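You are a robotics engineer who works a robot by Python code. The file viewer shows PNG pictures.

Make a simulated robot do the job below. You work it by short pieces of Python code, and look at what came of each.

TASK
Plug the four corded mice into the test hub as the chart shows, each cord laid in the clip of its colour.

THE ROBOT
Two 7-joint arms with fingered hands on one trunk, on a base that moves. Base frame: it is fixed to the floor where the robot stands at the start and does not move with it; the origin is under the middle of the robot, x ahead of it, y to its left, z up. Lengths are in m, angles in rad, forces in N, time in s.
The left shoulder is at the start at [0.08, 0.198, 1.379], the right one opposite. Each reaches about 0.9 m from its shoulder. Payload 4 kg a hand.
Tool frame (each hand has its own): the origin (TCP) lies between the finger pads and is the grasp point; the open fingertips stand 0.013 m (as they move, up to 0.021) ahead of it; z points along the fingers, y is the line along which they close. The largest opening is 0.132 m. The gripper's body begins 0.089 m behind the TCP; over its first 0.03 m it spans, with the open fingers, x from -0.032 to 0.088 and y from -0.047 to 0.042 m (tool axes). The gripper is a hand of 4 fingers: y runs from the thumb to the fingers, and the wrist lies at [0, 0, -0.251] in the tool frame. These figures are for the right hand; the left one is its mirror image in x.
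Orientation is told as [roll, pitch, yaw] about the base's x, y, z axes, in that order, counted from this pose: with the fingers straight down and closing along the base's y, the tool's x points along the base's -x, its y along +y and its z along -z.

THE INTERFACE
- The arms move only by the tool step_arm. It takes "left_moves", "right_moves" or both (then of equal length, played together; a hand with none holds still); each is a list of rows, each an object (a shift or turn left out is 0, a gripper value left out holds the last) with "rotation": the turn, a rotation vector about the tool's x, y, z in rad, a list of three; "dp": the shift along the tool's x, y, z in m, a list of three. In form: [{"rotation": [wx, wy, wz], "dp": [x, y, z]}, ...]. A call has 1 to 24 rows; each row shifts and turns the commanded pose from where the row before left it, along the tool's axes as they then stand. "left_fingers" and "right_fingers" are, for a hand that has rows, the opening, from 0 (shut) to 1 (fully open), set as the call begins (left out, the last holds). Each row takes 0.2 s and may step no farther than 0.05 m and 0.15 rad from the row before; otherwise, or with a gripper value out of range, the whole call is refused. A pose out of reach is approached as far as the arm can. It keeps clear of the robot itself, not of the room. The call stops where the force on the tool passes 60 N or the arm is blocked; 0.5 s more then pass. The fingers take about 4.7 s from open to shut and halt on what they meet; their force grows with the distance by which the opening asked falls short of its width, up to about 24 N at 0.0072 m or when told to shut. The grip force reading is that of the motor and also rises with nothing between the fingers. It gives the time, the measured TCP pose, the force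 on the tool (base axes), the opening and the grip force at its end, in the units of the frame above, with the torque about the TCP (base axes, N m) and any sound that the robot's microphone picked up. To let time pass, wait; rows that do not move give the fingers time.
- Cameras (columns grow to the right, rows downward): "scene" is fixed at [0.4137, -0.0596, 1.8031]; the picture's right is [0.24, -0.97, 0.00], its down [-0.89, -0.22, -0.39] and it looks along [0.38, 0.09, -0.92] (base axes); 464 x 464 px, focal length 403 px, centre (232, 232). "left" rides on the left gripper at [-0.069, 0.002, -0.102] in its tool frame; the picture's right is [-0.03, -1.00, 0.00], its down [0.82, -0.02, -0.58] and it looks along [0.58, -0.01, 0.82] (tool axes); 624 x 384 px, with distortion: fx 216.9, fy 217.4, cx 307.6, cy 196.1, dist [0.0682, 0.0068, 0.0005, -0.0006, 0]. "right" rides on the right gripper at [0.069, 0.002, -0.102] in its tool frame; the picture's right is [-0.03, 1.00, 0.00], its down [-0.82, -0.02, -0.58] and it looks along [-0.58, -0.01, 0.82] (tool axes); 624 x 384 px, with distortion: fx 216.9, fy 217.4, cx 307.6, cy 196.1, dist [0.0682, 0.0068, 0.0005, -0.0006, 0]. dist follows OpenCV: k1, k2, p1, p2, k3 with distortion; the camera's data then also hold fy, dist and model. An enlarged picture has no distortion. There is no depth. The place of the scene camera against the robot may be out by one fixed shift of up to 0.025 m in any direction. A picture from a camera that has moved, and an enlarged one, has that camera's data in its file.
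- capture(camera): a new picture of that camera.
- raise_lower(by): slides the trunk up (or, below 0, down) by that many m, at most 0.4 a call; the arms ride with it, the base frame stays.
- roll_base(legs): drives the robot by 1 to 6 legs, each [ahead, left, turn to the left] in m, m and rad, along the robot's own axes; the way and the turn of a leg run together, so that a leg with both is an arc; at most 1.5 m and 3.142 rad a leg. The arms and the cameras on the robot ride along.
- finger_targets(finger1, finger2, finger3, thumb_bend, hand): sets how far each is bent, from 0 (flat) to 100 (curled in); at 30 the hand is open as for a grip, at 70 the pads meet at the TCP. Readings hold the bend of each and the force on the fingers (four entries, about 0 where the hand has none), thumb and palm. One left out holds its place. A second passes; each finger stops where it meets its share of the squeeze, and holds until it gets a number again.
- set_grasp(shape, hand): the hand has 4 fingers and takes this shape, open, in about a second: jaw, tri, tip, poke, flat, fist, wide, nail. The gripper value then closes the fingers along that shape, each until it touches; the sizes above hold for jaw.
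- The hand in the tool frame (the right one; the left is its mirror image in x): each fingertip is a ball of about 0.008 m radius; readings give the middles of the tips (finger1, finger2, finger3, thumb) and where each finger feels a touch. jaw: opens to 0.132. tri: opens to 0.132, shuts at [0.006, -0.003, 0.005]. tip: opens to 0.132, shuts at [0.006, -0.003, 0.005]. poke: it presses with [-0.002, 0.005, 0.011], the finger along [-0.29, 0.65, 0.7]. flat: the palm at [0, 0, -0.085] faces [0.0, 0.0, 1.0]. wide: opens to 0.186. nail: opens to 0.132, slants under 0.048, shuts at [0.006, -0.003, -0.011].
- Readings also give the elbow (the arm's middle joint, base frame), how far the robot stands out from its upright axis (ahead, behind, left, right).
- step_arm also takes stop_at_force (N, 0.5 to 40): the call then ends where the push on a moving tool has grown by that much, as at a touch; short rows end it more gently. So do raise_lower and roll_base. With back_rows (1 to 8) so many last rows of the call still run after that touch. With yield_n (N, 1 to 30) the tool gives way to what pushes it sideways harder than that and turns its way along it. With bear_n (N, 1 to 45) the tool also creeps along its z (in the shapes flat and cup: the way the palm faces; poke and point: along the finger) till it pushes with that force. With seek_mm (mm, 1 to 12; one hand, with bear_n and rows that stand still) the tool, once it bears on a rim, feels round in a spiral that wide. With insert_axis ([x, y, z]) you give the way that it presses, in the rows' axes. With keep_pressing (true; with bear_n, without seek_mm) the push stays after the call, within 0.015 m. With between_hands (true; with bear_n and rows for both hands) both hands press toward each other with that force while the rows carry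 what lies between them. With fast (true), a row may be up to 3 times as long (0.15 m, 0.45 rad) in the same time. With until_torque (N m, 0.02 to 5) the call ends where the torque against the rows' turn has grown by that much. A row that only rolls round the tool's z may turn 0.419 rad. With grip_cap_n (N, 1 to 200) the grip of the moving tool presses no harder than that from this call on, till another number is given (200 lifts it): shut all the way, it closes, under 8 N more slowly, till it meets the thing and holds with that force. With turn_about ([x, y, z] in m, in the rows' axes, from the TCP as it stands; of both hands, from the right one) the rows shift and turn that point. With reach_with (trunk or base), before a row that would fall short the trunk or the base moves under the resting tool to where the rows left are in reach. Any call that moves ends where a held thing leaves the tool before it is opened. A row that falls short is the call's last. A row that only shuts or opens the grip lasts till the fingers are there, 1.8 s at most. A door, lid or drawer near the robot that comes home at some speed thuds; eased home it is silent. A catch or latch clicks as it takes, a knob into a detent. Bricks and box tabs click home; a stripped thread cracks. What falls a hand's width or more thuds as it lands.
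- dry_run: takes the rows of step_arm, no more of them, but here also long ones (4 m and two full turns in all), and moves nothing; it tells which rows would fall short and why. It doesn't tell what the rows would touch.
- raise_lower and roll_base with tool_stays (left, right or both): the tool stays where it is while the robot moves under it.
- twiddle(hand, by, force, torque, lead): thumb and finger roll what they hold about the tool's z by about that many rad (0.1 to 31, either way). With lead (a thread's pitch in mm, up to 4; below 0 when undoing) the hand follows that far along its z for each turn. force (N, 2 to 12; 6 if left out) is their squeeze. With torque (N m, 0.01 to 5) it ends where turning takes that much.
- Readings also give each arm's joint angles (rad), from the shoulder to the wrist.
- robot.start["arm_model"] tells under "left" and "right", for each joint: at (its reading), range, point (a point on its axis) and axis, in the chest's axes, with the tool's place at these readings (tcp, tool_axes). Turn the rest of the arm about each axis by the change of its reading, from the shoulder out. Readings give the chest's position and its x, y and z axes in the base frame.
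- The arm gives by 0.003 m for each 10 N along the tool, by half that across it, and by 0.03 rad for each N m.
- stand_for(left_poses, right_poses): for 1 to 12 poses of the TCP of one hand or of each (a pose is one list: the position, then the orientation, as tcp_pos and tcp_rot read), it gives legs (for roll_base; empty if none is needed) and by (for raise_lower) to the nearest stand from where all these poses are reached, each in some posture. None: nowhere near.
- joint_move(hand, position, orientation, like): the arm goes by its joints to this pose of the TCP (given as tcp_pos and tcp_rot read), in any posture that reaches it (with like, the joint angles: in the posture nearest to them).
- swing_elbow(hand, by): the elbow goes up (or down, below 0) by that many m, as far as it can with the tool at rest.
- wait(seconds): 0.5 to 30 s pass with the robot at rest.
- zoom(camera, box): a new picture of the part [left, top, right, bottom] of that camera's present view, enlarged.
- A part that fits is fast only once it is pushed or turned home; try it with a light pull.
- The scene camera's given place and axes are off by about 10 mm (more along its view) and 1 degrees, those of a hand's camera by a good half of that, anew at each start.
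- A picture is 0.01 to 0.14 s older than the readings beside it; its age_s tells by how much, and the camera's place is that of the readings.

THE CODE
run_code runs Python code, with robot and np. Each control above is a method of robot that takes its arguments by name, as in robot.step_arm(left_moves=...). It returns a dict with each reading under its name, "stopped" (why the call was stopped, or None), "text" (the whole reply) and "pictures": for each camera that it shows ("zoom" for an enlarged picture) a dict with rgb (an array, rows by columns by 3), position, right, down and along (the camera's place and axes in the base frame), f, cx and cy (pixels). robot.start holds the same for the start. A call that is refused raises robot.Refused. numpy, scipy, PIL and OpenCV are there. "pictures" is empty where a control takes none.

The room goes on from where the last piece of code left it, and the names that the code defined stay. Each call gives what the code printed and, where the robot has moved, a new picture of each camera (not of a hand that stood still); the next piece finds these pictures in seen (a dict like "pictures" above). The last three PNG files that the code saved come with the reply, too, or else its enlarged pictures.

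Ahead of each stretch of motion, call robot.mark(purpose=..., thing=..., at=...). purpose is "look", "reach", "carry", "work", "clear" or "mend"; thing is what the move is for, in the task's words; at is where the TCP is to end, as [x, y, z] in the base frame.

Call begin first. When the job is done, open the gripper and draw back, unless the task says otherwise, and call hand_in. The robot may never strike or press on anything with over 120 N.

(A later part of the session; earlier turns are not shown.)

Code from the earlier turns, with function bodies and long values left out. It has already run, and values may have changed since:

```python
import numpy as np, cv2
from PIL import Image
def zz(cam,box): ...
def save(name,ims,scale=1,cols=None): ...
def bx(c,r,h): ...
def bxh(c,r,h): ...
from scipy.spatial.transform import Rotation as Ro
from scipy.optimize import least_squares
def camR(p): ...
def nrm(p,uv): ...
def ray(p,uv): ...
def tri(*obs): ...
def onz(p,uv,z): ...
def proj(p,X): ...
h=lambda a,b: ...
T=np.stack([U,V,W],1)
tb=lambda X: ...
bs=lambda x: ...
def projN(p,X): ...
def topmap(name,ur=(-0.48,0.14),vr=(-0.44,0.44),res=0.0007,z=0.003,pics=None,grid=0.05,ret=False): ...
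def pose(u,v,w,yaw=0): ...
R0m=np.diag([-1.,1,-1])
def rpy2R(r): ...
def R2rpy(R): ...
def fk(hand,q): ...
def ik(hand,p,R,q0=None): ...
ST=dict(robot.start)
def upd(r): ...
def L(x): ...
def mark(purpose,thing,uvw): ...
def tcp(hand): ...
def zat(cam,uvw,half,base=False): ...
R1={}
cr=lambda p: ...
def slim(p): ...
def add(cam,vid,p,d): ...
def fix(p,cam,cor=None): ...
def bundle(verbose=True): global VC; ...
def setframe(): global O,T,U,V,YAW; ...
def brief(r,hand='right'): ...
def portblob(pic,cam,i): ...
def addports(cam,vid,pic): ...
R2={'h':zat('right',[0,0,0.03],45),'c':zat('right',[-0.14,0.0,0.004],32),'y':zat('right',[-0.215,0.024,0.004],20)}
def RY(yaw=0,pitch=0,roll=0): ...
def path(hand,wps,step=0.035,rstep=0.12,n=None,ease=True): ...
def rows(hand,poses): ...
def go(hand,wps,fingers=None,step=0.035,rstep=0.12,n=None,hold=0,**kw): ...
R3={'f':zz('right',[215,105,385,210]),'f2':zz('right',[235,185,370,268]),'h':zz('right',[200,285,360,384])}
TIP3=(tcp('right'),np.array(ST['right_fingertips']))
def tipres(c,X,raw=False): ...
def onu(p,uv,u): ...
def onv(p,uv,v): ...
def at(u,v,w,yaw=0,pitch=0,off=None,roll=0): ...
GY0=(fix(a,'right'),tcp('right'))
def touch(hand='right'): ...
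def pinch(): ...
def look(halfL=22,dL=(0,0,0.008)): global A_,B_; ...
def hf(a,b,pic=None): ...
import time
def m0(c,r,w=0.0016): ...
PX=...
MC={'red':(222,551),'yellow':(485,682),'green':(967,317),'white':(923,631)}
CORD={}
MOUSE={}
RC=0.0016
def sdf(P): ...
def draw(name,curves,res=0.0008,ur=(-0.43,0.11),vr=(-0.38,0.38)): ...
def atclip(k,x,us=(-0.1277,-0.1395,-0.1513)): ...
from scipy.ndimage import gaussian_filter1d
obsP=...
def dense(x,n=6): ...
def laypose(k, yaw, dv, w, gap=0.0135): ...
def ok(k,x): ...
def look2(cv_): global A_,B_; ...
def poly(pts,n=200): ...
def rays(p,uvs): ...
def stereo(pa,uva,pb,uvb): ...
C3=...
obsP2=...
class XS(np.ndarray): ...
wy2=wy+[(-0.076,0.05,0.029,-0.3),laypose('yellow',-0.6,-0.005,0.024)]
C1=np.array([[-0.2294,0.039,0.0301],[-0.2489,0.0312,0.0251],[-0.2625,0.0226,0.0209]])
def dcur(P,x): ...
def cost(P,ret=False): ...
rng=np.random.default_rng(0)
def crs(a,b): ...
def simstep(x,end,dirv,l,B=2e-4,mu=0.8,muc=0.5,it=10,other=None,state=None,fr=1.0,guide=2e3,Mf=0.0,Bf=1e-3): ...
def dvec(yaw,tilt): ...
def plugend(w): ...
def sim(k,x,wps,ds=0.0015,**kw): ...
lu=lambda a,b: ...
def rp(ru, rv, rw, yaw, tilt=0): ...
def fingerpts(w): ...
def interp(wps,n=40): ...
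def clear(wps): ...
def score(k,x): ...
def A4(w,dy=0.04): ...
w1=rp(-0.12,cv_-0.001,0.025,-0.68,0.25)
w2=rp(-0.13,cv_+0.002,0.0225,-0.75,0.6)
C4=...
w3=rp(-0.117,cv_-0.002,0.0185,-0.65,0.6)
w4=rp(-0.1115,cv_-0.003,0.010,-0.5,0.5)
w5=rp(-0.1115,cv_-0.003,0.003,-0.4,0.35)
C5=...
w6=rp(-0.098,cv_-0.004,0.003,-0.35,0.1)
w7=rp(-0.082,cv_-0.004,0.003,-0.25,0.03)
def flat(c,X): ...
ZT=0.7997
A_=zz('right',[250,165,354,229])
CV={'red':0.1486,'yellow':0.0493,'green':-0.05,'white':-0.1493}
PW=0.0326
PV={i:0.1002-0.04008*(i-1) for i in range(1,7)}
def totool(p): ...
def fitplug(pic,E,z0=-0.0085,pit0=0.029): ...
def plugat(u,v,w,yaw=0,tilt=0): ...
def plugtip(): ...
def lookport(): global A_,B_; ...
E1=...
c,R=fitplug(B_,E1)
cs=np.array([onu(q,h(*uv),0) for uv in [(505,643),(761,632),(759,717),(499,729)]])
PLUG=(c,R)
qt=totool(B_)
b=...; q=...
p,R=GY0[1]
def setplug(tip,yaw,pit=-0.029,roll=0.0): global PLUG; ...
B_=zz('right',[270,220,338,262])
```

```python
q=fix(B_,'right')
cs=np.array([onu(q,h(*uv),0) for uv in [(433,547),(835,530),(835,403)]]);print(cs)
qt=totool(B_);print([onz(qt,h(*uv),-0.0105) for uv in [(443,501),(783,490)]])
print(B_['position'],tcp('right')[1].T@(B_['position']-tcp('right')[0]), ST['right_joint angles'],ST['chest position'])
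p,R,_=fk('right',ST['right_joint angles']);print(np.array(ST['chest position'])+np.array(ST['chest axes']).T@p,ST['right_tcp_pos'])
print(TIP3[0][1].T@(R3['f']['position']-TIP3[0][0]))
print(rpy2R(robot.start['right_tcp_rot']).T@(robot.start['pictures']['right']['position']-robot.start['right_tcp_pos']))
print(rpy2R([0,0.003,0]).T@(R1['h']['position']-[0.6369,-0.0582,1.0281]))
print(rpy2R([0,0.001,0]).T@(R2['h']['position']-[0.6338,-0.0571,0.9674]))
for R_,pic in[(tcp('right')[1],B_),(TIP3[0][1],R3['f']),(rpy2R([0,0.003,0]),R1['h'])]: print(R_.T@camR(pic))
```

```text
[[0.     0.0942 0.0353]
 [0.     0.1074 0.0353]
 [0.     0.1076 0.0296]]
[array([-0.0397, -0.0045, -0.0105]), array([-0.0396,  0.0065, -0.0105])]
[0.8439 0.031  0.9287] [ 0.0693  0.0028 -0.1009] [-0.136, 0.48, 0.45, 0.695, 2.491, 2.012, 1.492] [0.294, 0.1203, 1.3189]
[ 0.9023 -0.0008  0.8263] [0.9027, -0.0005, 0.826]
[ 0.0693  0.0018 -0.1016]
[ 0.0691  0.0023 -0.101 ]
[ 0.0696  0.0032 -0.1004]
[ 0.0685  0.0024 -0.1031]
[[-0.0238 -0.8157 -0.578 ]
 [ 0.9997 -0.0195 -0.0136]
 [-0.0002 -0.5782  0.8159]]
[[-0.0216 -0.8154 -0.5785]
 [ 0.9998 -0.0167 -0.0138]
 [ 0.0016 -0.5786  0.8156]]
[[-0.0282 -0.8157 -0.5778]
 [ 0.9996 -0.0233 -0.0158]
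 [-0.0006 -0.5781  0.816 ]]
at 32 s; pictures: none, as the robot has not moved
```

```python
CP=np.array([0.0692,0.0024,-0.1016]);CR=camR({'right':[-0.025,0.9997,0],'down':[-0.8157,-0.02,-0.578],'along':[-0.578,-0.0145,0.8158]})
def reading():
    p=np.array(ST['right_tcp_pos'],float);R=rpy2R(ST['right_tcp_rot'])
    c=robot.capture(camera='right')['pictures']['right'];R2_=camR(c)@CR.T
    Rm=Ro.from_matrix([R,R2_]).mean().as_matrix()
    return (p+c['position']-Rm@CP)/2,Rm
EST={'right':reading()}
def tcp(hand): return EST[hand] if hand in EST else (np.array(ST[hand+'_tcp_pos'],float),rpy2R(ST[hand+'_tcp_rot']))
def run(rw,fingers=None,**kw):
    a={'right_moves':rw}
    if fingers is not None: a['right_fingers']=float(fingers)
    r=upd(robot.step_arm(**a,**kw));p,R=EST['right']
    for x in rw: p=p+R@x.get('dp',[0,0,0]);R=R@Ro.from_rotvec(x.get('rotation',[0,0,0])).as_matrix()
    pm,Rm=reading();al=1.0 if (r['stopped'] or 'bear_n' in kw or np.linalg.norm(pm-p)>0.004) else 0.3
    print('planned',tb(p),'read-planned',T.T@(pm-p))
    EST['right']=(p+al*(pm-p),R@Ro.from_rotvec(al*Ro.from_matrix(R.T@Rm).as_rotvec()).as_matrix());brief(r);return r
def go(hand,wps,fingers=None,step=0.035,rstep=0.12,n=None,hold=0,**kw):
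    return run(rows(hand,path(hand,wps,step,rstep,n))+[{'dp':[0,0,0]}]*hold,fingers,**kw)
def own(pic):
    p,R=tcp('right');q=dict(pic);q['position']=p+R@CP;q['right'],q['down'],q['along']=(R@CR).T;return fix(q,'right')
def totool(pic):
    q=dict(pic);q['position']=CP;q['right'],q['down'],q['along']=CR.T;return fix(q,'right')
def drow(du=0,dv=0,dw=0): return {'dp':L(tcp('right')[1].T@T@[du,dv,dw])}
print(plugtip())
r=run([drow(0.0003,0.0008,-0.0006)]+[drow(0.001)]*12,stop_at_force=5)
print(plugtip());touch()
B_=zz('right',[250,195,354,259]);save('a.png',[B_],scale=2)
```

```text
(array([-0.0006,  0.0981,  0.034 ]), array([ 0.0035, -0.0061, -0.0043]))
planned [-0.0302  0.101   0.0254] read-planned [-0.0067  0.0001 -0.0023]
t 34.2 stopped: stopped in row 9 (right hand): the force on the tool changed by as much as was asked; the commanded pose now lies on the row's line, as far along as the tool got | uvw [-0.037   0.1011  0.0231] rpy [ 0.0047  0.0253 -0.0158] | F [-1.7223  0.8507 -0.2   ] | gap 0.0022 grip 15.7 [0.0, 13.4, 13.9, 0.0, 0.0, 0.1]
    right joints allow a turn about the tool's z of: [1.571, -4.538]
    stopped in row 9 (right hand): the force on the tool changed by as much as was asked; the commanded pose now lies on the row's line, as far along as the tool got
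(array([0.0049, 0.099 , 0.0311]), array([ 0.005 , -0.0068, -0.003 ]))
tips [[0.0186, 0.0045, -0.0097], [-0.0172, 0.013, -0.0119], [-0.0175, -0.0144, -0.0117], [0.0182, -0.008, -0.0115]] 
 ['right_touch: [-, [-0.0185, 0.0083, -0.0094], [-0.0175, -0.0072, -0.0081], -]']
at 34 s; pictures: scene, right, a.png
```

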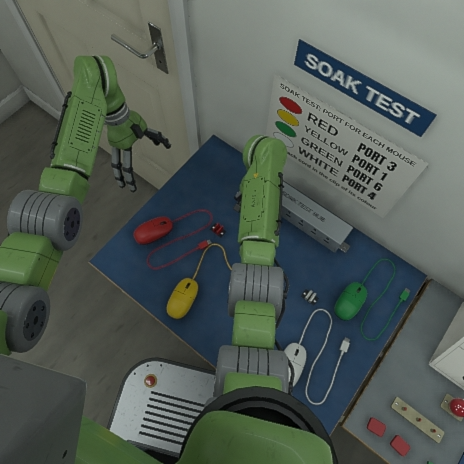

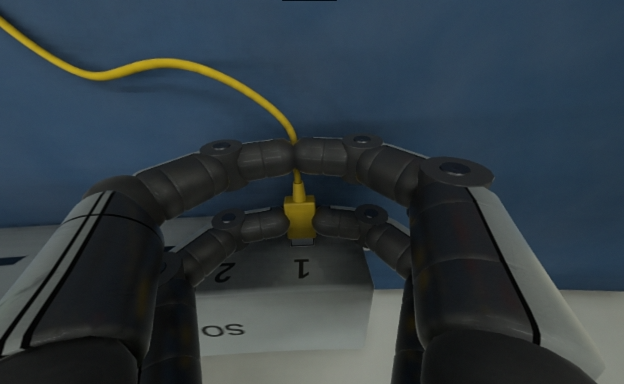

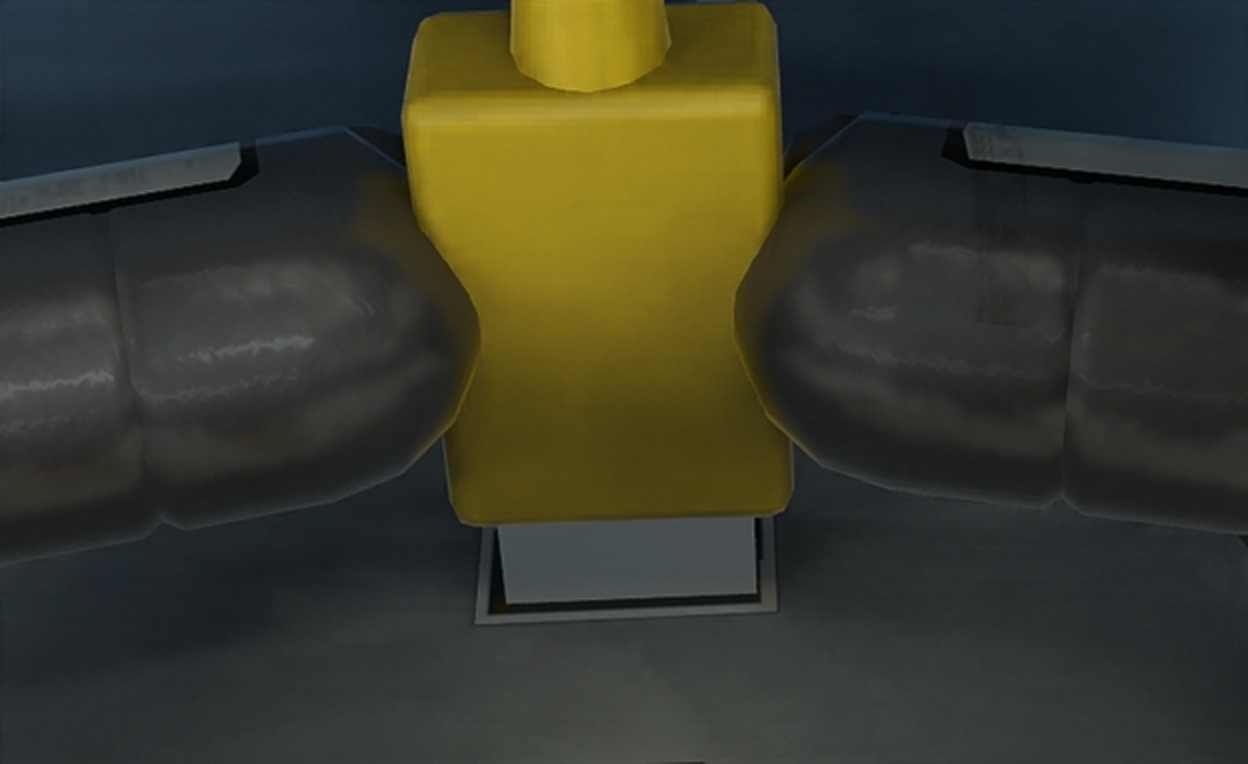

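```python
r=run([drow(0.001)]*10,stop_at_force=18)
print(plugtip());touch()
B_=zz('right',[250,195,354,259]);save('a.png',[B_],scale=2)
```

```text
planned [-0.027   0.1011  0.0231] read-planned [-0.0044 -0.0002  0.0012]
t 36.5 stopped: None | uvw [-0.0313  0.1009  0.0243] rpy [ 0.0029  0.0264 -0.0185] | F [-9.5153  0.5195  1.6   ] | gap 0.002 grip 15.7 [0.0, 13.6, 14.2, 0.1, 0.0, 0.1]
    right joints allow a turn about the tool's z of: [1.396, -4.538]
    heard: snap
(array([0.0106, 0.0987, 0.0322]), array([ 0.0032, -0.0057, -0.0056]))
tips [[0.0186, 0.0045, -0.0097], [-0.0172, 0.013, -0.0119], [-0.0175, -0.0144, -0.0117], [0.0174, -0.0063, -0.0109]] 
 ['right_touch: [-, [-0.0193, 0.0077, -0.0081], [-0.017, -0.0082, -0.0083], -]']
at 37 s; pictures: scene, right, a.png
```

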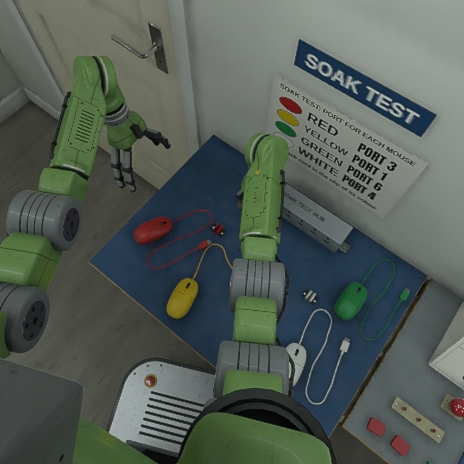

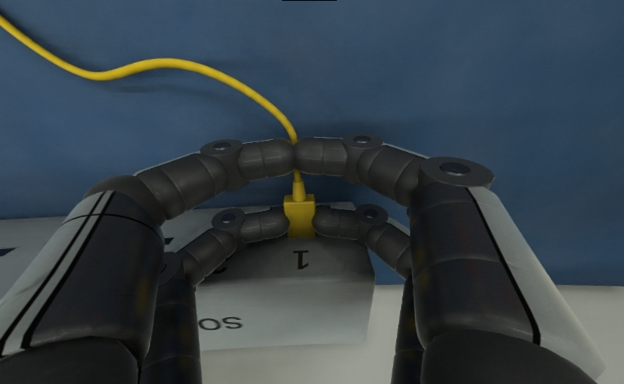

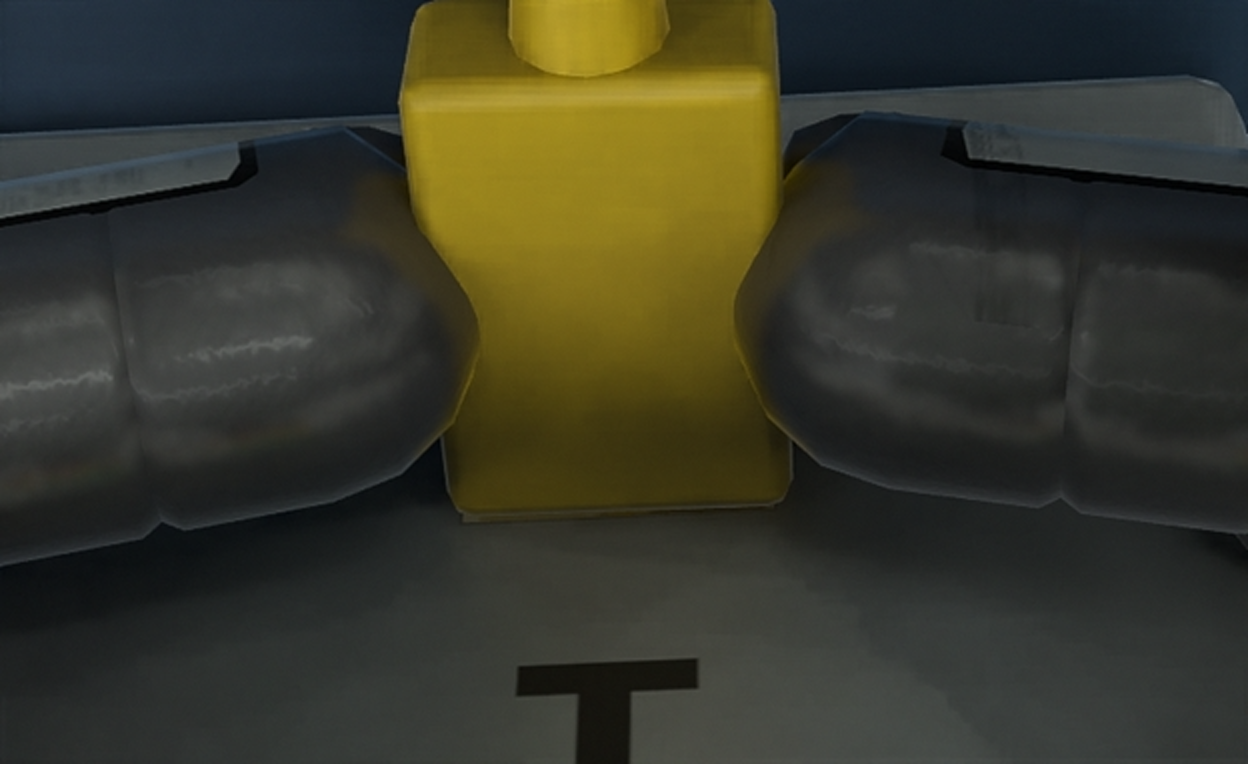

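```python
r=run([drow(0.001)]*2+[drow()]*2,stop_at_force=10);print(r.get('right_mean force'))
B_=zz('right',[250,195,354,259]);save('a.png',[B_],scale=2)
```

```text
planned [-0.0293  0.1009  0.0243] read-planned [-0.0018 -0.0001 -0.0001]
t 37.5 stopped: None | uvw [-0.0298  0.1009  0.0242] rpy [ 0.0027  0.0267 -0.0181] | F [-12.9459  -0.6426   1.5   ] | gap 0.002 grip 15.8 [0.0, 13.9, 14.4, 0.1, 0.1, 0.1]
    right joints allow a turn about the tool's z of: [1.396, -4.538]
[-11.65, 5.57, 2.09]
at 38 s; pictures: scene, a.png
```

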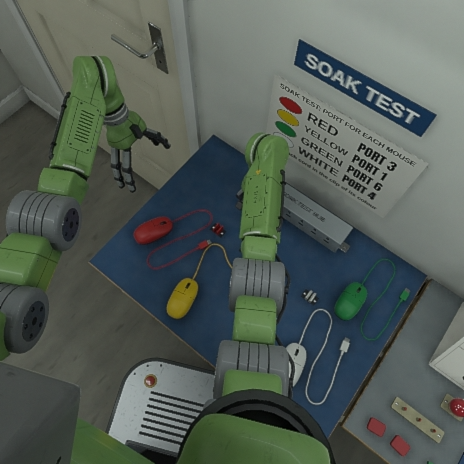

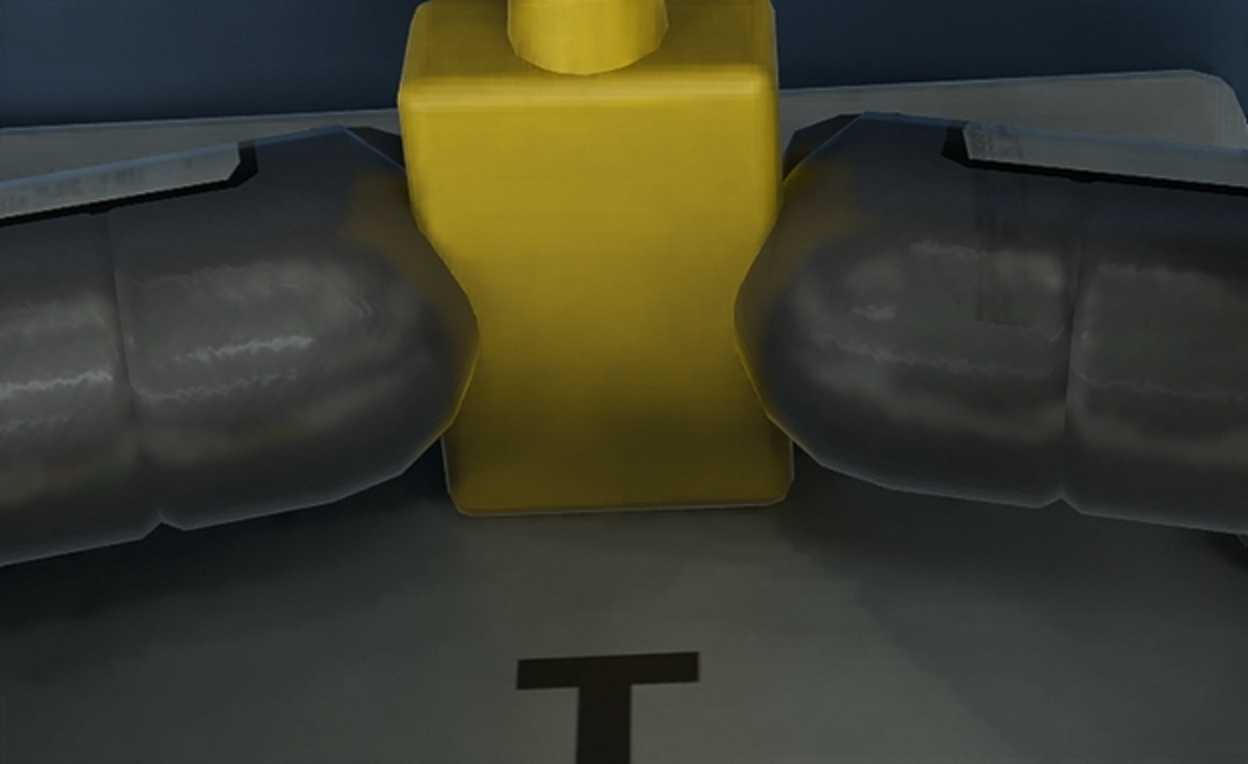

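```python
r=run([drow(-0.0017)]*4+[drow()]*2);print(T.T@r.get('right_mean force'));EST['right']=reading()
B_=zz('right',[250,195,354,259]);save('a.png',[B_],scale=2)
A_=zat('left',[-0.15,0.04,0.0],60);save('b.png',[A_['rgb'][::-1,::-1]],scale=2)
```

```text
planned [-0.0366  0.1009  0.0242] read-planned [ 0.0063 -0.0009  0.0005]
t 39.4 stopped: None | uvw [-0.0303  0.1     0.0247] rpy [ 0.0039  0.0253 -0.0135] | F [ 2.8743  2.1163 -1.2   ] | gap 0.0019 grip 16.0 [0.0, 13.7, 12.9, 0.0, 0.0, 0.0]
    right joints allow a turn about the tool's z of: [1.396, -4.538]
[ 0.3049  1.2133 -0.26  ]
at 39 s; pictures: scene, a.png, b.png
```

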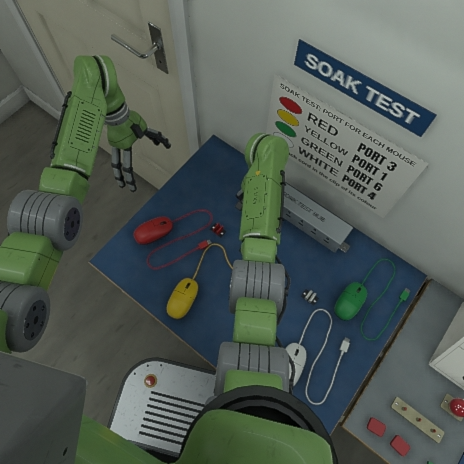

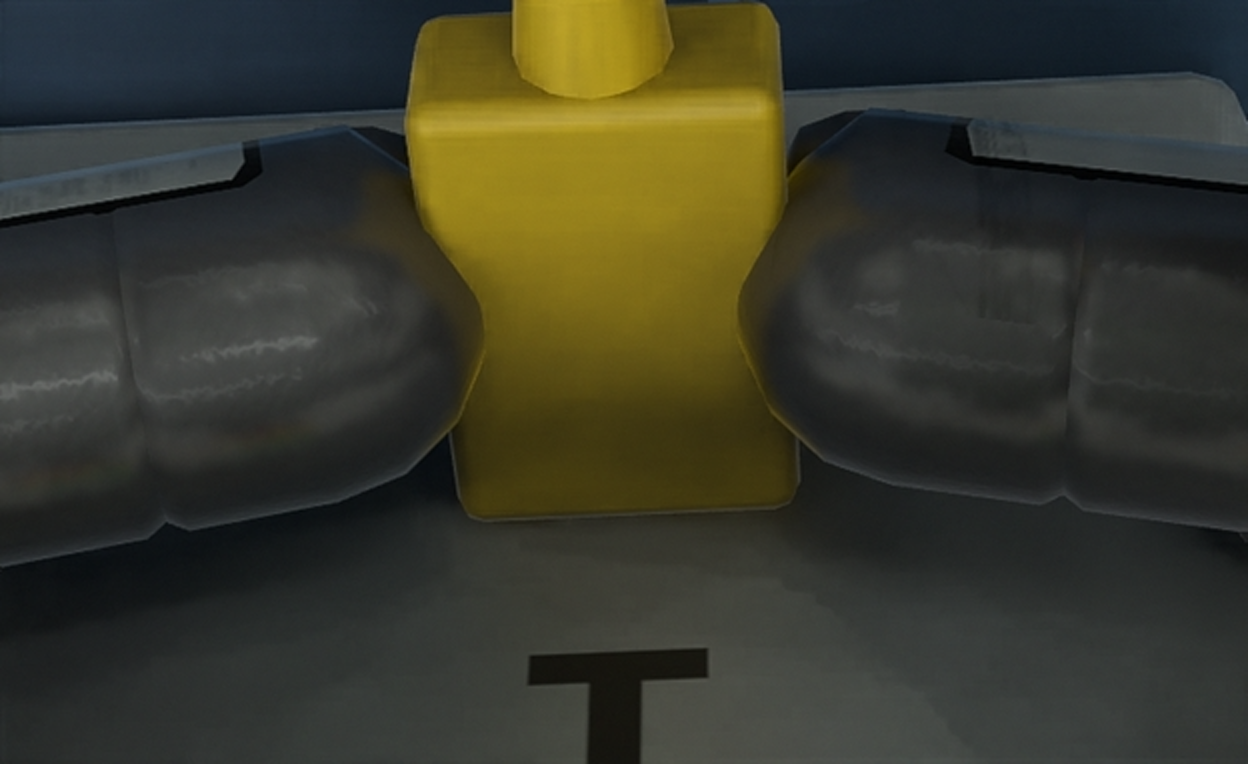

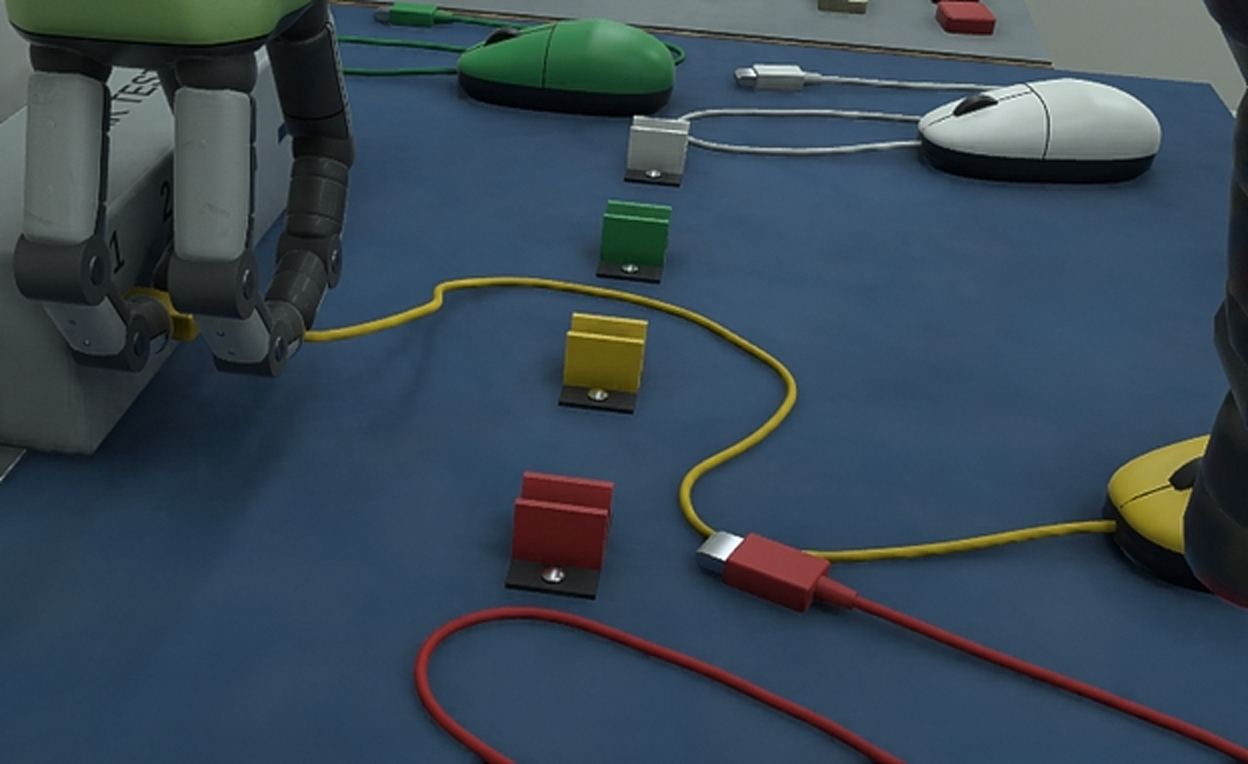

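```python
tg=at(-0.075,0.06,0.065,0.4,0.0)
robot.mark(purpose='clear',thing='yellow mouse plug',at=L(tg[0]))
r=run([drow(0.0008)]+[drow()]*4,fingers=0.03/0.132);touch()
A_=zz('right',[140,40,460,237]);save('c.png',[A_],scale=2)
go('right',[at(-0.022,0.099,0.048,0,0.02),tg],step=0.02)
A_=zat('left',[-0.11,0.04,0.01],42);save('b.png',[A_['rgb'][::-1,::-1]],scale=2)
B_=robot.capture(camera='right')['pictures']['right'];save('a.png',[B_],scale=2)
```

```text
planned [-0.0295  0.1     0.0247] read-planned [-0.0015 -0.0004 -0.0003]
t 41.4 stopped: None | uvw [-0.03    0.0998  0.0246] rpy [ 0.0036  0.0251 -0.014 ] | F [ 0.0482  0.1329 -0.3   ] | gap 0.0287 grip 0.1 [0.1, 0.1, 0.0, 0.1, 0.0, 0.1]
    right joints allow a turn about the tool's z of: [1.396, -4.538]
tips [[0.0175, 0.0233, -0.0106], [-0.0177, 0.0229, -0.0104], [-0.0176, -0.0236, -0.0109], [0.0175, -0.023, -0.0112]] 
 []
planned [-0.0916  0.053   0.062 ] read-planned [-0.0009 -0.0006  0.0014]
t 43.2 stopped: None | uvw [-0.0918  0.0528  0.0624] rpy [0.0008 0.0014 0.3978] | F [-0.3565  0.0541 -0.1   ] | gap 0.0287 grip 0.0 [0.1, 0.0, 0.0, 0.0, 0.0, 0.0]
    right joints allow a turn about the tool's z of: [2.269, -4.014]
at 43 s; pictures: scene, right, c.png, b.png, a.png
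```

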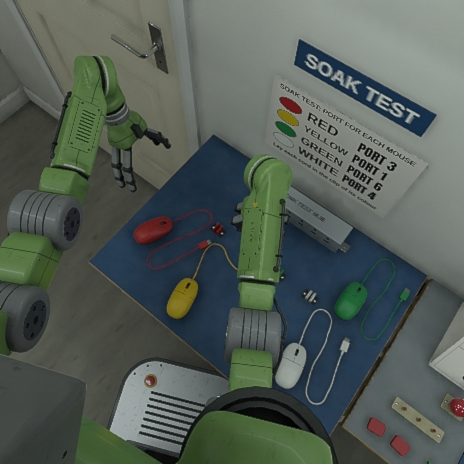

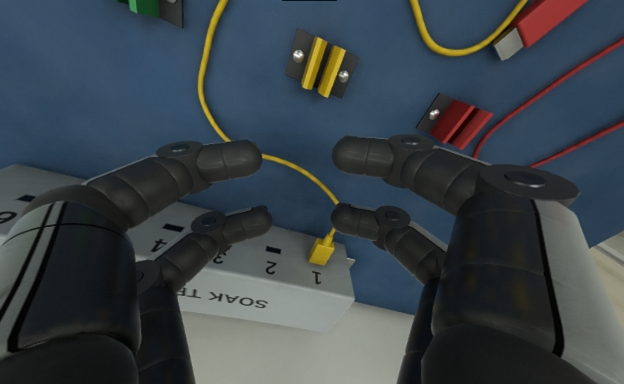

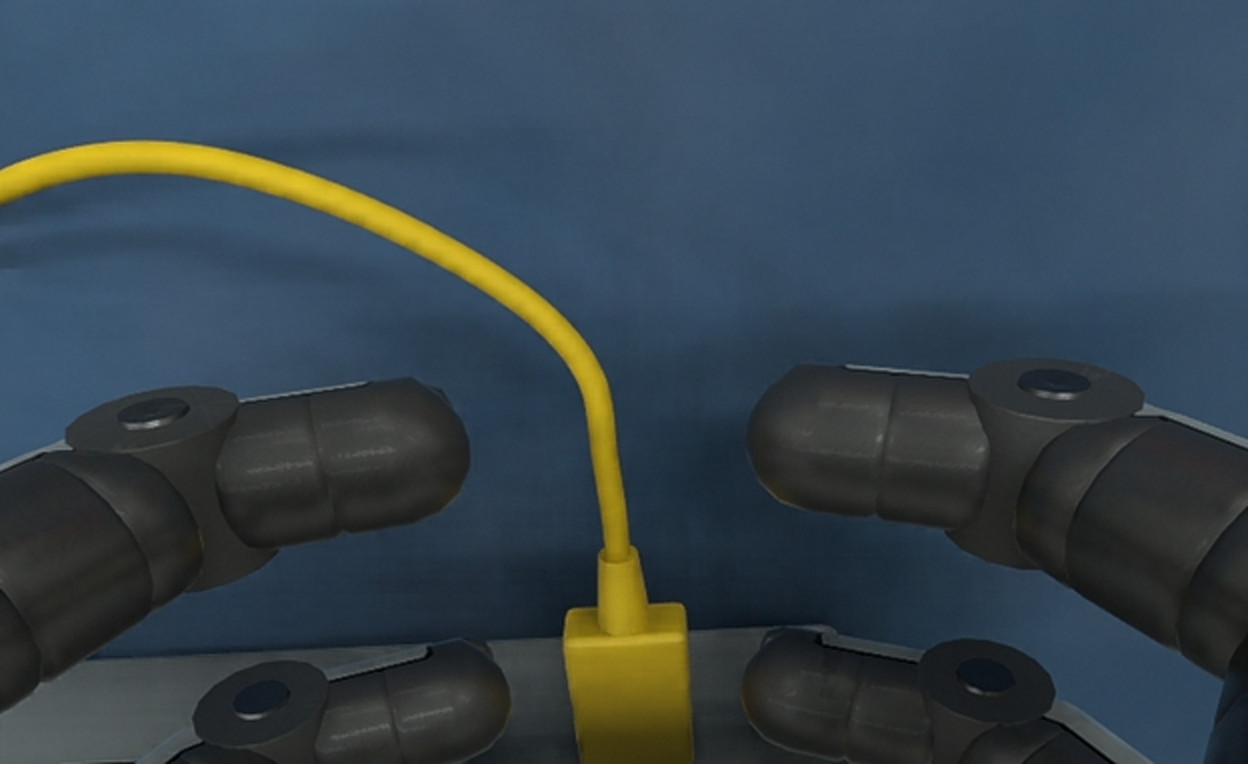

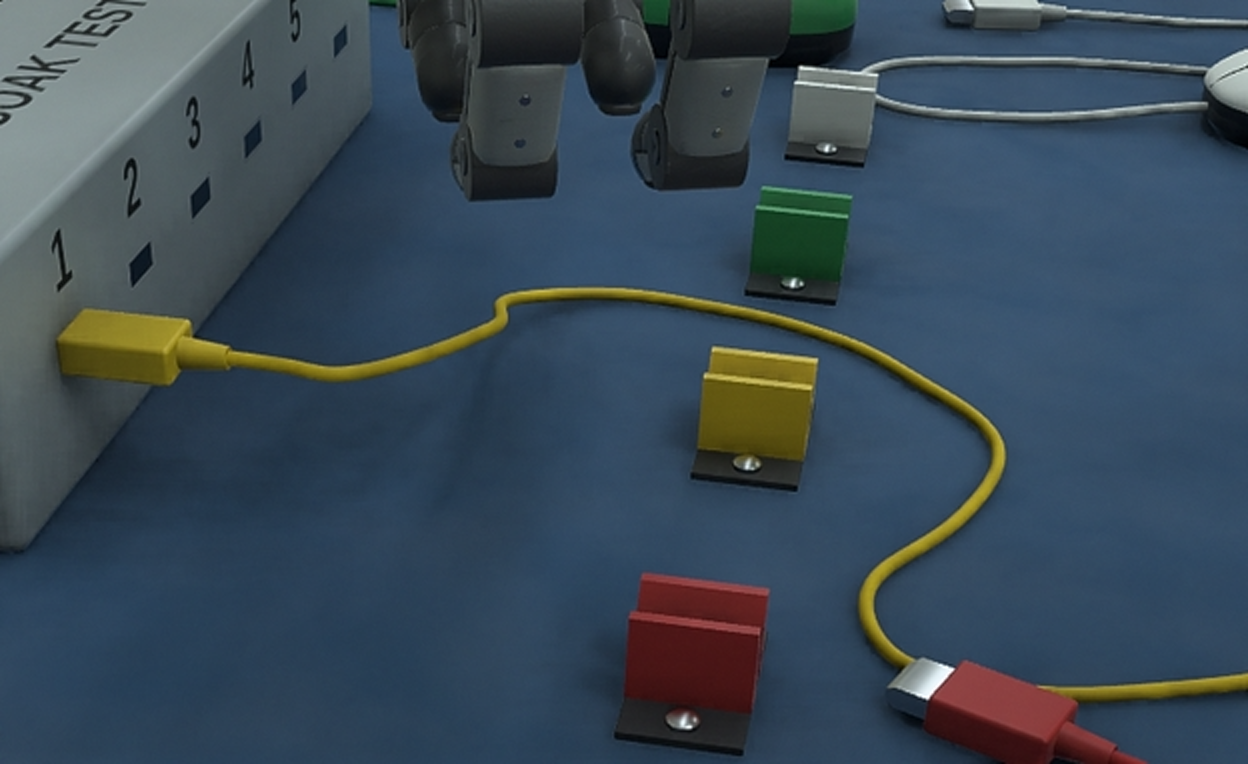

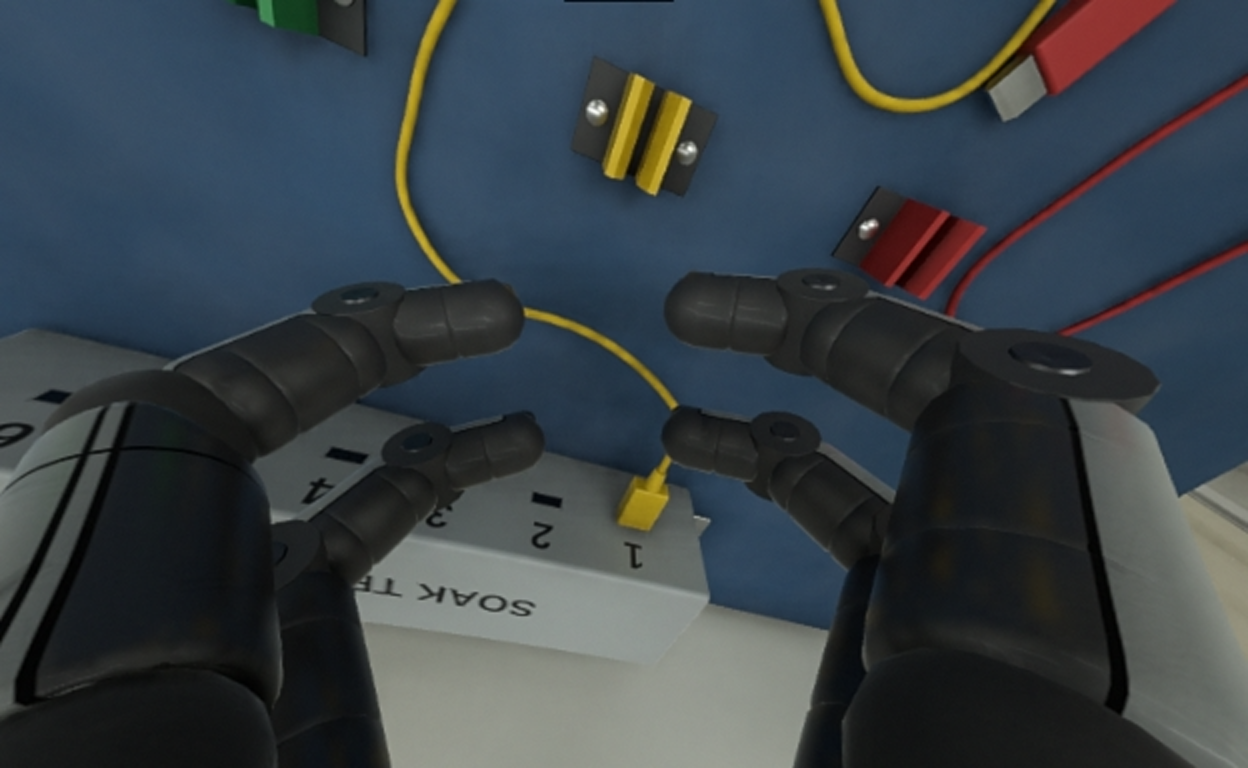

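```python
pr=own(B_);pl6=fix(A_,'left')
lpts=[(230,357),(280,365),(330,374),(380,366),(430,352),(470,337),(497,322),(502,305),(520,297),(600,294),(680,301),(760,316),(840,340),(900,370),(960,408),(992,438),(997,465),(975,502),(930,540),(885,568),(867,600),(880,640),(905,662)]
Ca=stereo(pr,[h(*a) for a in [(660,470),(668,458),(672,402),(650,377),(620,353),(590,334),(555,320),(526,313)]],pl6,[hf(*a) for a in lpts[:9]])
Cb=stereo(pr,[h(*a) for a in [(453,280),(430,250),(410,215),(402,180),(408,130),(418,80),(432,35),(446,3)]],pl6,[hf(*a) for a in lpts[7:14]])
Cc=np.array([tb(onz(pl6,hf(*a),ZT+RC)) for a in lpts[12:]])
C6=np.vstack([Ca[:,:3],Cb[:,:3],Cc]);s=np.r_[0,np.cumsum(np.linalg.norm(np.diff(C6,axis=0),axis=1))]
print(np.c_[s,C6,np.r_[Ca[:,3],Cb[:,3],0*Cc[:,0]]])
print([tb(onz(pr,h(*a),ZT+RC)) for a in [(828,5),(845,65),(875,97),(915,106),(960,93)]])
```

```text
[[ 0.     -0.0333  0.0998  0.0326  0.0003]
 [ 0.0074 -0.0407  0.1     0.0326  0.    ]
 [ 0.0346 -0.066   0.0902  0.031   0.0001]
 [ 0.048  -0.0725  0.0786  0.0294  0.    ]
 [ 0.0621 -0.0766  0.0654  0.0267  0.0001]
 [ 0.0768 -0.0821  0.0523  0.0308  0.    ]
 [ 0.0948 -0.0767  0.0403  0.0185  0.    ]
 [ 0.1088 -0.0717  0.0297  0.0109  0.    ]
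 [ 0.1369 -0.0729  0.0018  0.007   0.0001]
 [ 0.1488 -0.0804 -0.0073  0.0057  0.0002]
 [ 0.1609 -0.0887 -0.0156  0.0028  0.0001]
 [ 0.1713 -0.0984 -0.0191  0.0017  0.    ]
 [ 0.1864 -0.1135 -0.018   0.0025  0.0001]
 [ 0.2001 -0.127  -0.0161  0.0025  0.    ]
 [ 0.2117 -0.1383 -0.0133  0.0024  0.    ]
 [ 0.22   -0.1461 -0.0104  0.0024  0.0002]
 [ 0.2285 -0.1543 -0.0082  0.0016 -0.    ]
 [ 0.249  -0.1702  0.0047  0.0016 -0.    ]
 [ 0.2715 -0.1855  0.0211  0.0016 -0.    ]
 [ 0.2869 -0.1935  0.0343  0.0016 -0.    ]
 [ 0.2998 -0.1949  0.0471  0.0016 -0.    ]
 [ 0.3186 -0.1906  0.0654  0.0016 -0.    ]
 [ 0.3395 -0.1816  0.0843  0.0016 -0.    ]
 [ 0.3558 -0.1729  0.0981  0.0016 -0.    ]
 [ 0.3694 -0.1701  0.1114  0.0016 -0.    ]
 [ 0.384  -0.1737  0.1255  0.0016 -0.    ]
 [ 0.3924 -0.1791  0.1321  0.0016 -0.    ]]
[array([-0.1814,  0.0848,  0.0016]), array([-0.1731,  0.0973,  0.0016]), array([-0.17  ,  0.1104,  0.0016]), array([-0.1719,  0.1229,  0.0016]), array([-0.1781,  0.1326,  0.0016])]
at 43 s; pictures: none, as the robot has not moved
```

```python
CORD57=CORD;NN=21;CORD={};TH0={}
for k,v in PX.items():
    P=np.array([m0(*a) for a in v]);P[0]=m0(*v[0],0.008);P[1,2]=0.007;P[2,2]=0.004;P[-1]=m0(*v[-1],0.004);P[-2,2]=0.004
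    P=poly(P,800);s=np.r_[0,np.cumsum(np.linalg.norm(np.diff(P,axis=0),axis=1))]
    x=np.array([np.interp(np.linspace(0,s[-1],NN),s,P[:,i]) for i in range(3)]).T;CORD[k]=x
    c=m0(*MC[k],0.012);d=x[0,:2]-c[:2];MOUSE[k]=(c[:2],np.arctan2(d[1],d[0]))
    e=np.diff(x,axis=0);TH0[k]=np.diff(np.unwrap(np.arctan2(e[:,1],e[:,0])));print(k,round(s[-1],4),TH0[k].round(2))
LEN={k:np.linalg.norm(np.diff(v,axis=0),axis=1).mean() for k,v in CORD.items()}
D1=np.diff(np.eye(NN),axis=0);D2=np.diff(D1,axis=0);DD=D2.T@D2;SUB=8
Am=np.array([np.eye(NN)[i]*(1-j/SUB)+np.eye(NN)[i+1]*j/SUB for i in range(1,NN-2) for j in range(SUB)])
Aj=np.array([np.nonzero(a)[0][0] for a in Am]);Aw=np.array([a[np.nonzero(a)[0][0]] for a in Am]);TM=TH0['yellow']
wall=wy2+[w1,w2,w3,w4,w5,w6,w7,(-0.039,0.076,0.021,-0.05),(-0.027,0.1,0.0285,0),(-0.0135,0.1,0.0285,0)]
O6=C6[[2,3,4,8,9,10,11,13,15,17,18,19,20,21,22,23,24,25]]
def cost(P):
    o=sim('yellow',CORD['yellow'],wall,guide=0,**P)
    e=[dcur(C1,o[2]),dcur(obsP,o[3]),dcur(C3[:,:3],o[5]),dcur(C4[:,:3],o[7]),0.5*dcur(C5[:,:3],o[10]),0.3*dcur(O6,o[-1])]
    return (sum(e),np.round(e,4),o)
FIT=[];t0=time.time()
while time.time()-t0<110:
    if time.time()-t0<60: P=dict(B=lu(2e-5,4e-4),mu=rng.uniform(0.2,1.2),fr=float(rng.choice([0,1.0])),Mf=lu(2e-4,6e-3),Bf=lu(1e-3,4e-3),muc=rng.uniform(0.2,1.0))
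    else:
        FIT.sort(key=lambda a:a[0]);P={k:v*np.exp(rng.normal()*0.2) for k,v in FIT[rng.integers(8)][2].items()}
    FIT.append((*cost(P)[:2],P))
FIT.sort(key=lambda a:a[0]);print(len(FIT))
cur=[('white',np.vstack([C3[:,:3],obsP2]),2),('white',O6,2)]
for f_ in FIT[:8]:
    print(round(f_[0],4),f_[1],{k:round(float(v),5) for k,v in f_[2].items()});o=cost(f_[2])[2];cur+=[('yellow',o[5],1),('green',o[-1],1)]
draw('a.png',cur,res=0.00035,ur=(-0.32,0.01),vr=(-0.12,0.22))
```

```text
yellow 0.5052 [-0.02 -0.1  -0.26 -0.88 -1.07 -0.69 -0.15 -0.03  0.09 -0.22  0.13  0.26  0.47  1.09  0.97  0.37  0.07  0.02 -0.01]
red 0.4996 [-0.15 -0.04 -0.37 -0.91 -0.99 -0.63 -0.15 -0.06 -0.13  0.15  0.04  0.1   0.69  0.98  0.98  0.36  0.05  0.01 -0.07]
green 0.5033 [-0.03 -0.03 -0.31 -0.98 -1.04 -0.62 -0.07 -0.17 -0.07  0.07  0.15  0.09  0.54  1.09  0.98  0.32  0.07  0.06 -0.05]
white 0.5035 [ 0.   -0.05 -0.29 -0.97 -0.99 -0.66 -0.19 -0.02 -0.14  0.09  0.13  0.12  0.48  1.08  1.05  0.35  0.04 -0.01 -0.02]
139
0.031 [0.0027 0.0109 0.0023 0.0062 0.0031 0.0058] {'B': 0.00019, 'mu': 0.32503, 'fr': 0.70311, 'Mf': 0.00282, 'Bf': 0.00172, 'muc': 0.88471}
0.0314 [0.0024 0.0102 0.0029 0.0066 0.0039 0.0053] {'B': 9e-05, 'mu': 0.32294, 'fr': 0.84337, 'Mf': 0.00298, 'Bf': 0.00142, 'muc': 0.71895}
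0.0314 [0.0026 0.0098 0.0029 0.0064 0.0037 0.0059] {'B': 0.0001, 'mu': 0.33076, 'fr': 0.78838, 'Mf': 0.00305, 'Bf': 0.00151, 'muc': 0.63017}
0.0321 [0.0032 0.0092 0.0051 0.007  0.0028 0.0049] {'B': 0.00011, 'mu': 0.62786, 'fr': 0.89042, 'Mf': 0.00463, 'Bf': 0.00118, 'muc': 0.71367}
0.0323 [0.0032 0.0108 0.0029 0.0064 0.0032 0.0057] {'B': 0.00016, 'mu': 0.56272, 'fr': 0.71931, 'Mf': 0.00457, 'Bf': 0.00313, 'muc': 0.60523}
0.0324 [0.0026 0.0122 0.0032 0.0064 0.0028 0.0052] {'B': 0.00011, 'mu': 0.79555, 'fr': 1.02754, 'Mf': 0.00538, 'Bf': 0.00254, 'muc': 0.32599}
0.033 [0.0025 0.0108 0.003  0.0065 0.0041 0.0061] {'B': 9e-05, 'mu': 0.26561, 'fr': 0.78037, 'Mf': 0.00263, 'Bf': 0.00158, 'muc': 0.77893}
0.0333 [0.0018 0.0103 0.0047 0.0067 0.004  0.0058] {'B': 8e-05, 'mu': 0.44224, 'fr': 1.0603, 'Mf': 0.00324, 'Bf': 0.0012, 'muc': 0.63256}
at 43 s; pictures: a.png
```

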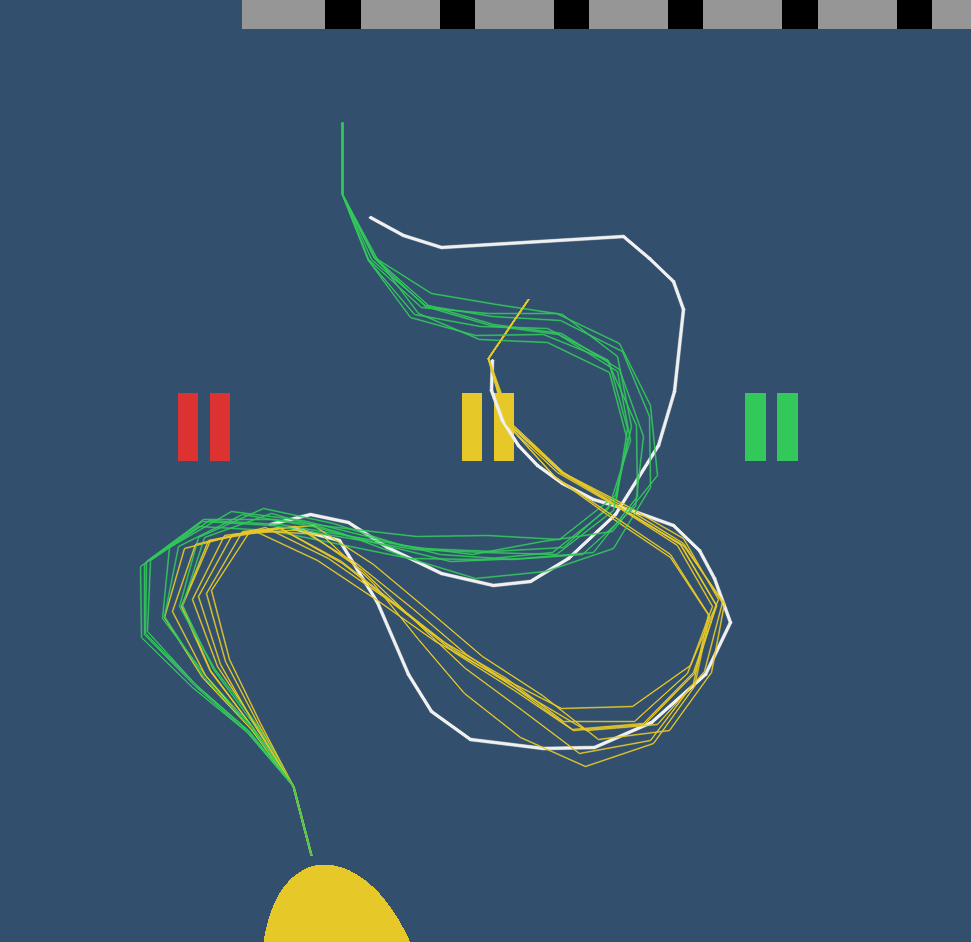

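```python
from scipy.ndimage import map_coordinates
def colmask(rgb,k):
    r,g,b=[rgb[...,i].astype(float) for i in range(3)];s=r+g+b+10
    return {'yellow':(r+g-2*b)/s>0.2,'red':(r-b)/s>0.08,'green':(g-b)/s>0.04,'white':(r/s>0.27)&(s>250)}[k].astype(float)
def trace(pic,k,guess,n=400,hw=14):
    m=cv2.GaussianBlur(colmask(cv2.resize(pic['rgb'],None,fx=2,fy=2,interpolation=cv2.INTER_CUBIC),k),(0,0),1);P=poly(np.array(guess)*2,n)
    for it in range(3):
        t=np.gradient(gaussian_filter1d(P,4,axis=0,mode='nearest'),axis=0);t/=np.linalg.norm(t,axis=1,keepdims=True);nn=t[:,::-1]*[1,-1];o=np.linspace(-2*hw,2*hw,81)
        Q=P[:,None]+o[None,:,None]*nn[:,None];v=map_coordinates(m,[Q[...,1]-.5,Q[...,0]-.5],order=1)
        P=P+nn*((v*o).sum(1)/(v.sum(1)+1e-6))[:,None]
    return P/2
def plotxy(name,series,W_=1200,H_=500):
    im=np.full((H_,W_,3),255,np.uint8);X=np.concatenate([s[0] for s in series]);Y=np.concatenate([s[1] for s in series]);x0,x1,y0,y1=X.min(),X.max(),Y.min(),Y.max()
    f=lambda x,y:np.stack([(x-x0)/(x1-x0)*(W_-60)+40,H_-30-(y-y0)/(y1-y0)*(H_-50)],-1).astype(np.int32)
    for g in np.arange(np.ceil(x0/10)*10,x1,10): p=f(np.array(g),np.array(y0));cv2.line(im,(int(p[0]),0),(int(p[0]),H_-20),(220,220,220));cv2.putText(im,'%d'%g,(int(p[0])-10,H_-5),0,0.35,(0,0,0))
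    for g in(y0,0,y1): p=f(np.array(x0),np.array(g));cv2.line(im,(30,int(p[1])),(W_,int(p[1])),(200,200,200));cv2.putText(im,'%.0f'%g,(0,int(p[1])),0,0.4,(0,0,0))
    for (x,y),c in zip(series,[(200,0,0),(0,0,200),(0,150,0),(0,0,0)]): cv2.polylines(im,[f(x,y)],False,c,1,cv2.LINE_AA)
    Image.fromarray(im).save(name)
def curv(X,s0=0,sg=1.5):
    X=gaussian_filter1d(X,2,axis=0,mode='nearest');s=np.r_[0,np.cumsum(np.linalg.norm(np.diff(X,axis=0),axis=1))]*1000;t=np.arange(0,s[-1],0.25)
    Y=np.array([np.interp(t,s,X[:,i]) for i in(0,1)]).T;d=gaussian_filter1d(Y,sg*4,axis=0,order=1,mode='nearest');a=np.unwrap(np.arctan2(d[:,1],d[:,0]))
    return (t+s0)[14:-14],(np.gradient(a)/0.00025)[14:-14]
z1=own(zz('right',[90,0,330,148]));z2=own(zz('right',[400,0,540,86]))
g1=[proj(z1,onz(pr,h(*a),ZT+RC)) for a in [(448,274),(430,250),(410,215),(402,180),(408,130),(418,80),(432,35),(442,12)]]
g2=[proj(z2,onz(pr,h(*a),ZT+RC)) for a in [(831,18),(845,65),(875,97),(915,106),(960,93),(985,75)]]
X1=np.array([tb(onz(z1,p,ZT+RC)) for p in trace(z1,'yellow',g1)]);X2=np.array([tb(onz(z2,p,ZT+RC)) for p in trace(z2,'yellow',g2,hw=25)])
plotxy('a.png',[curv(X1,135),curv(X2,337)]);save('b.png',[cr(z1),cr(z2)],cols=1,scale=1.5);print(X1[0],X2[0])
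```

```text
[-0.072  -0.0013  0.0016] [-0.1798  0.0875  0.0016]
at 43 s; pictures: a.png, b.png
```

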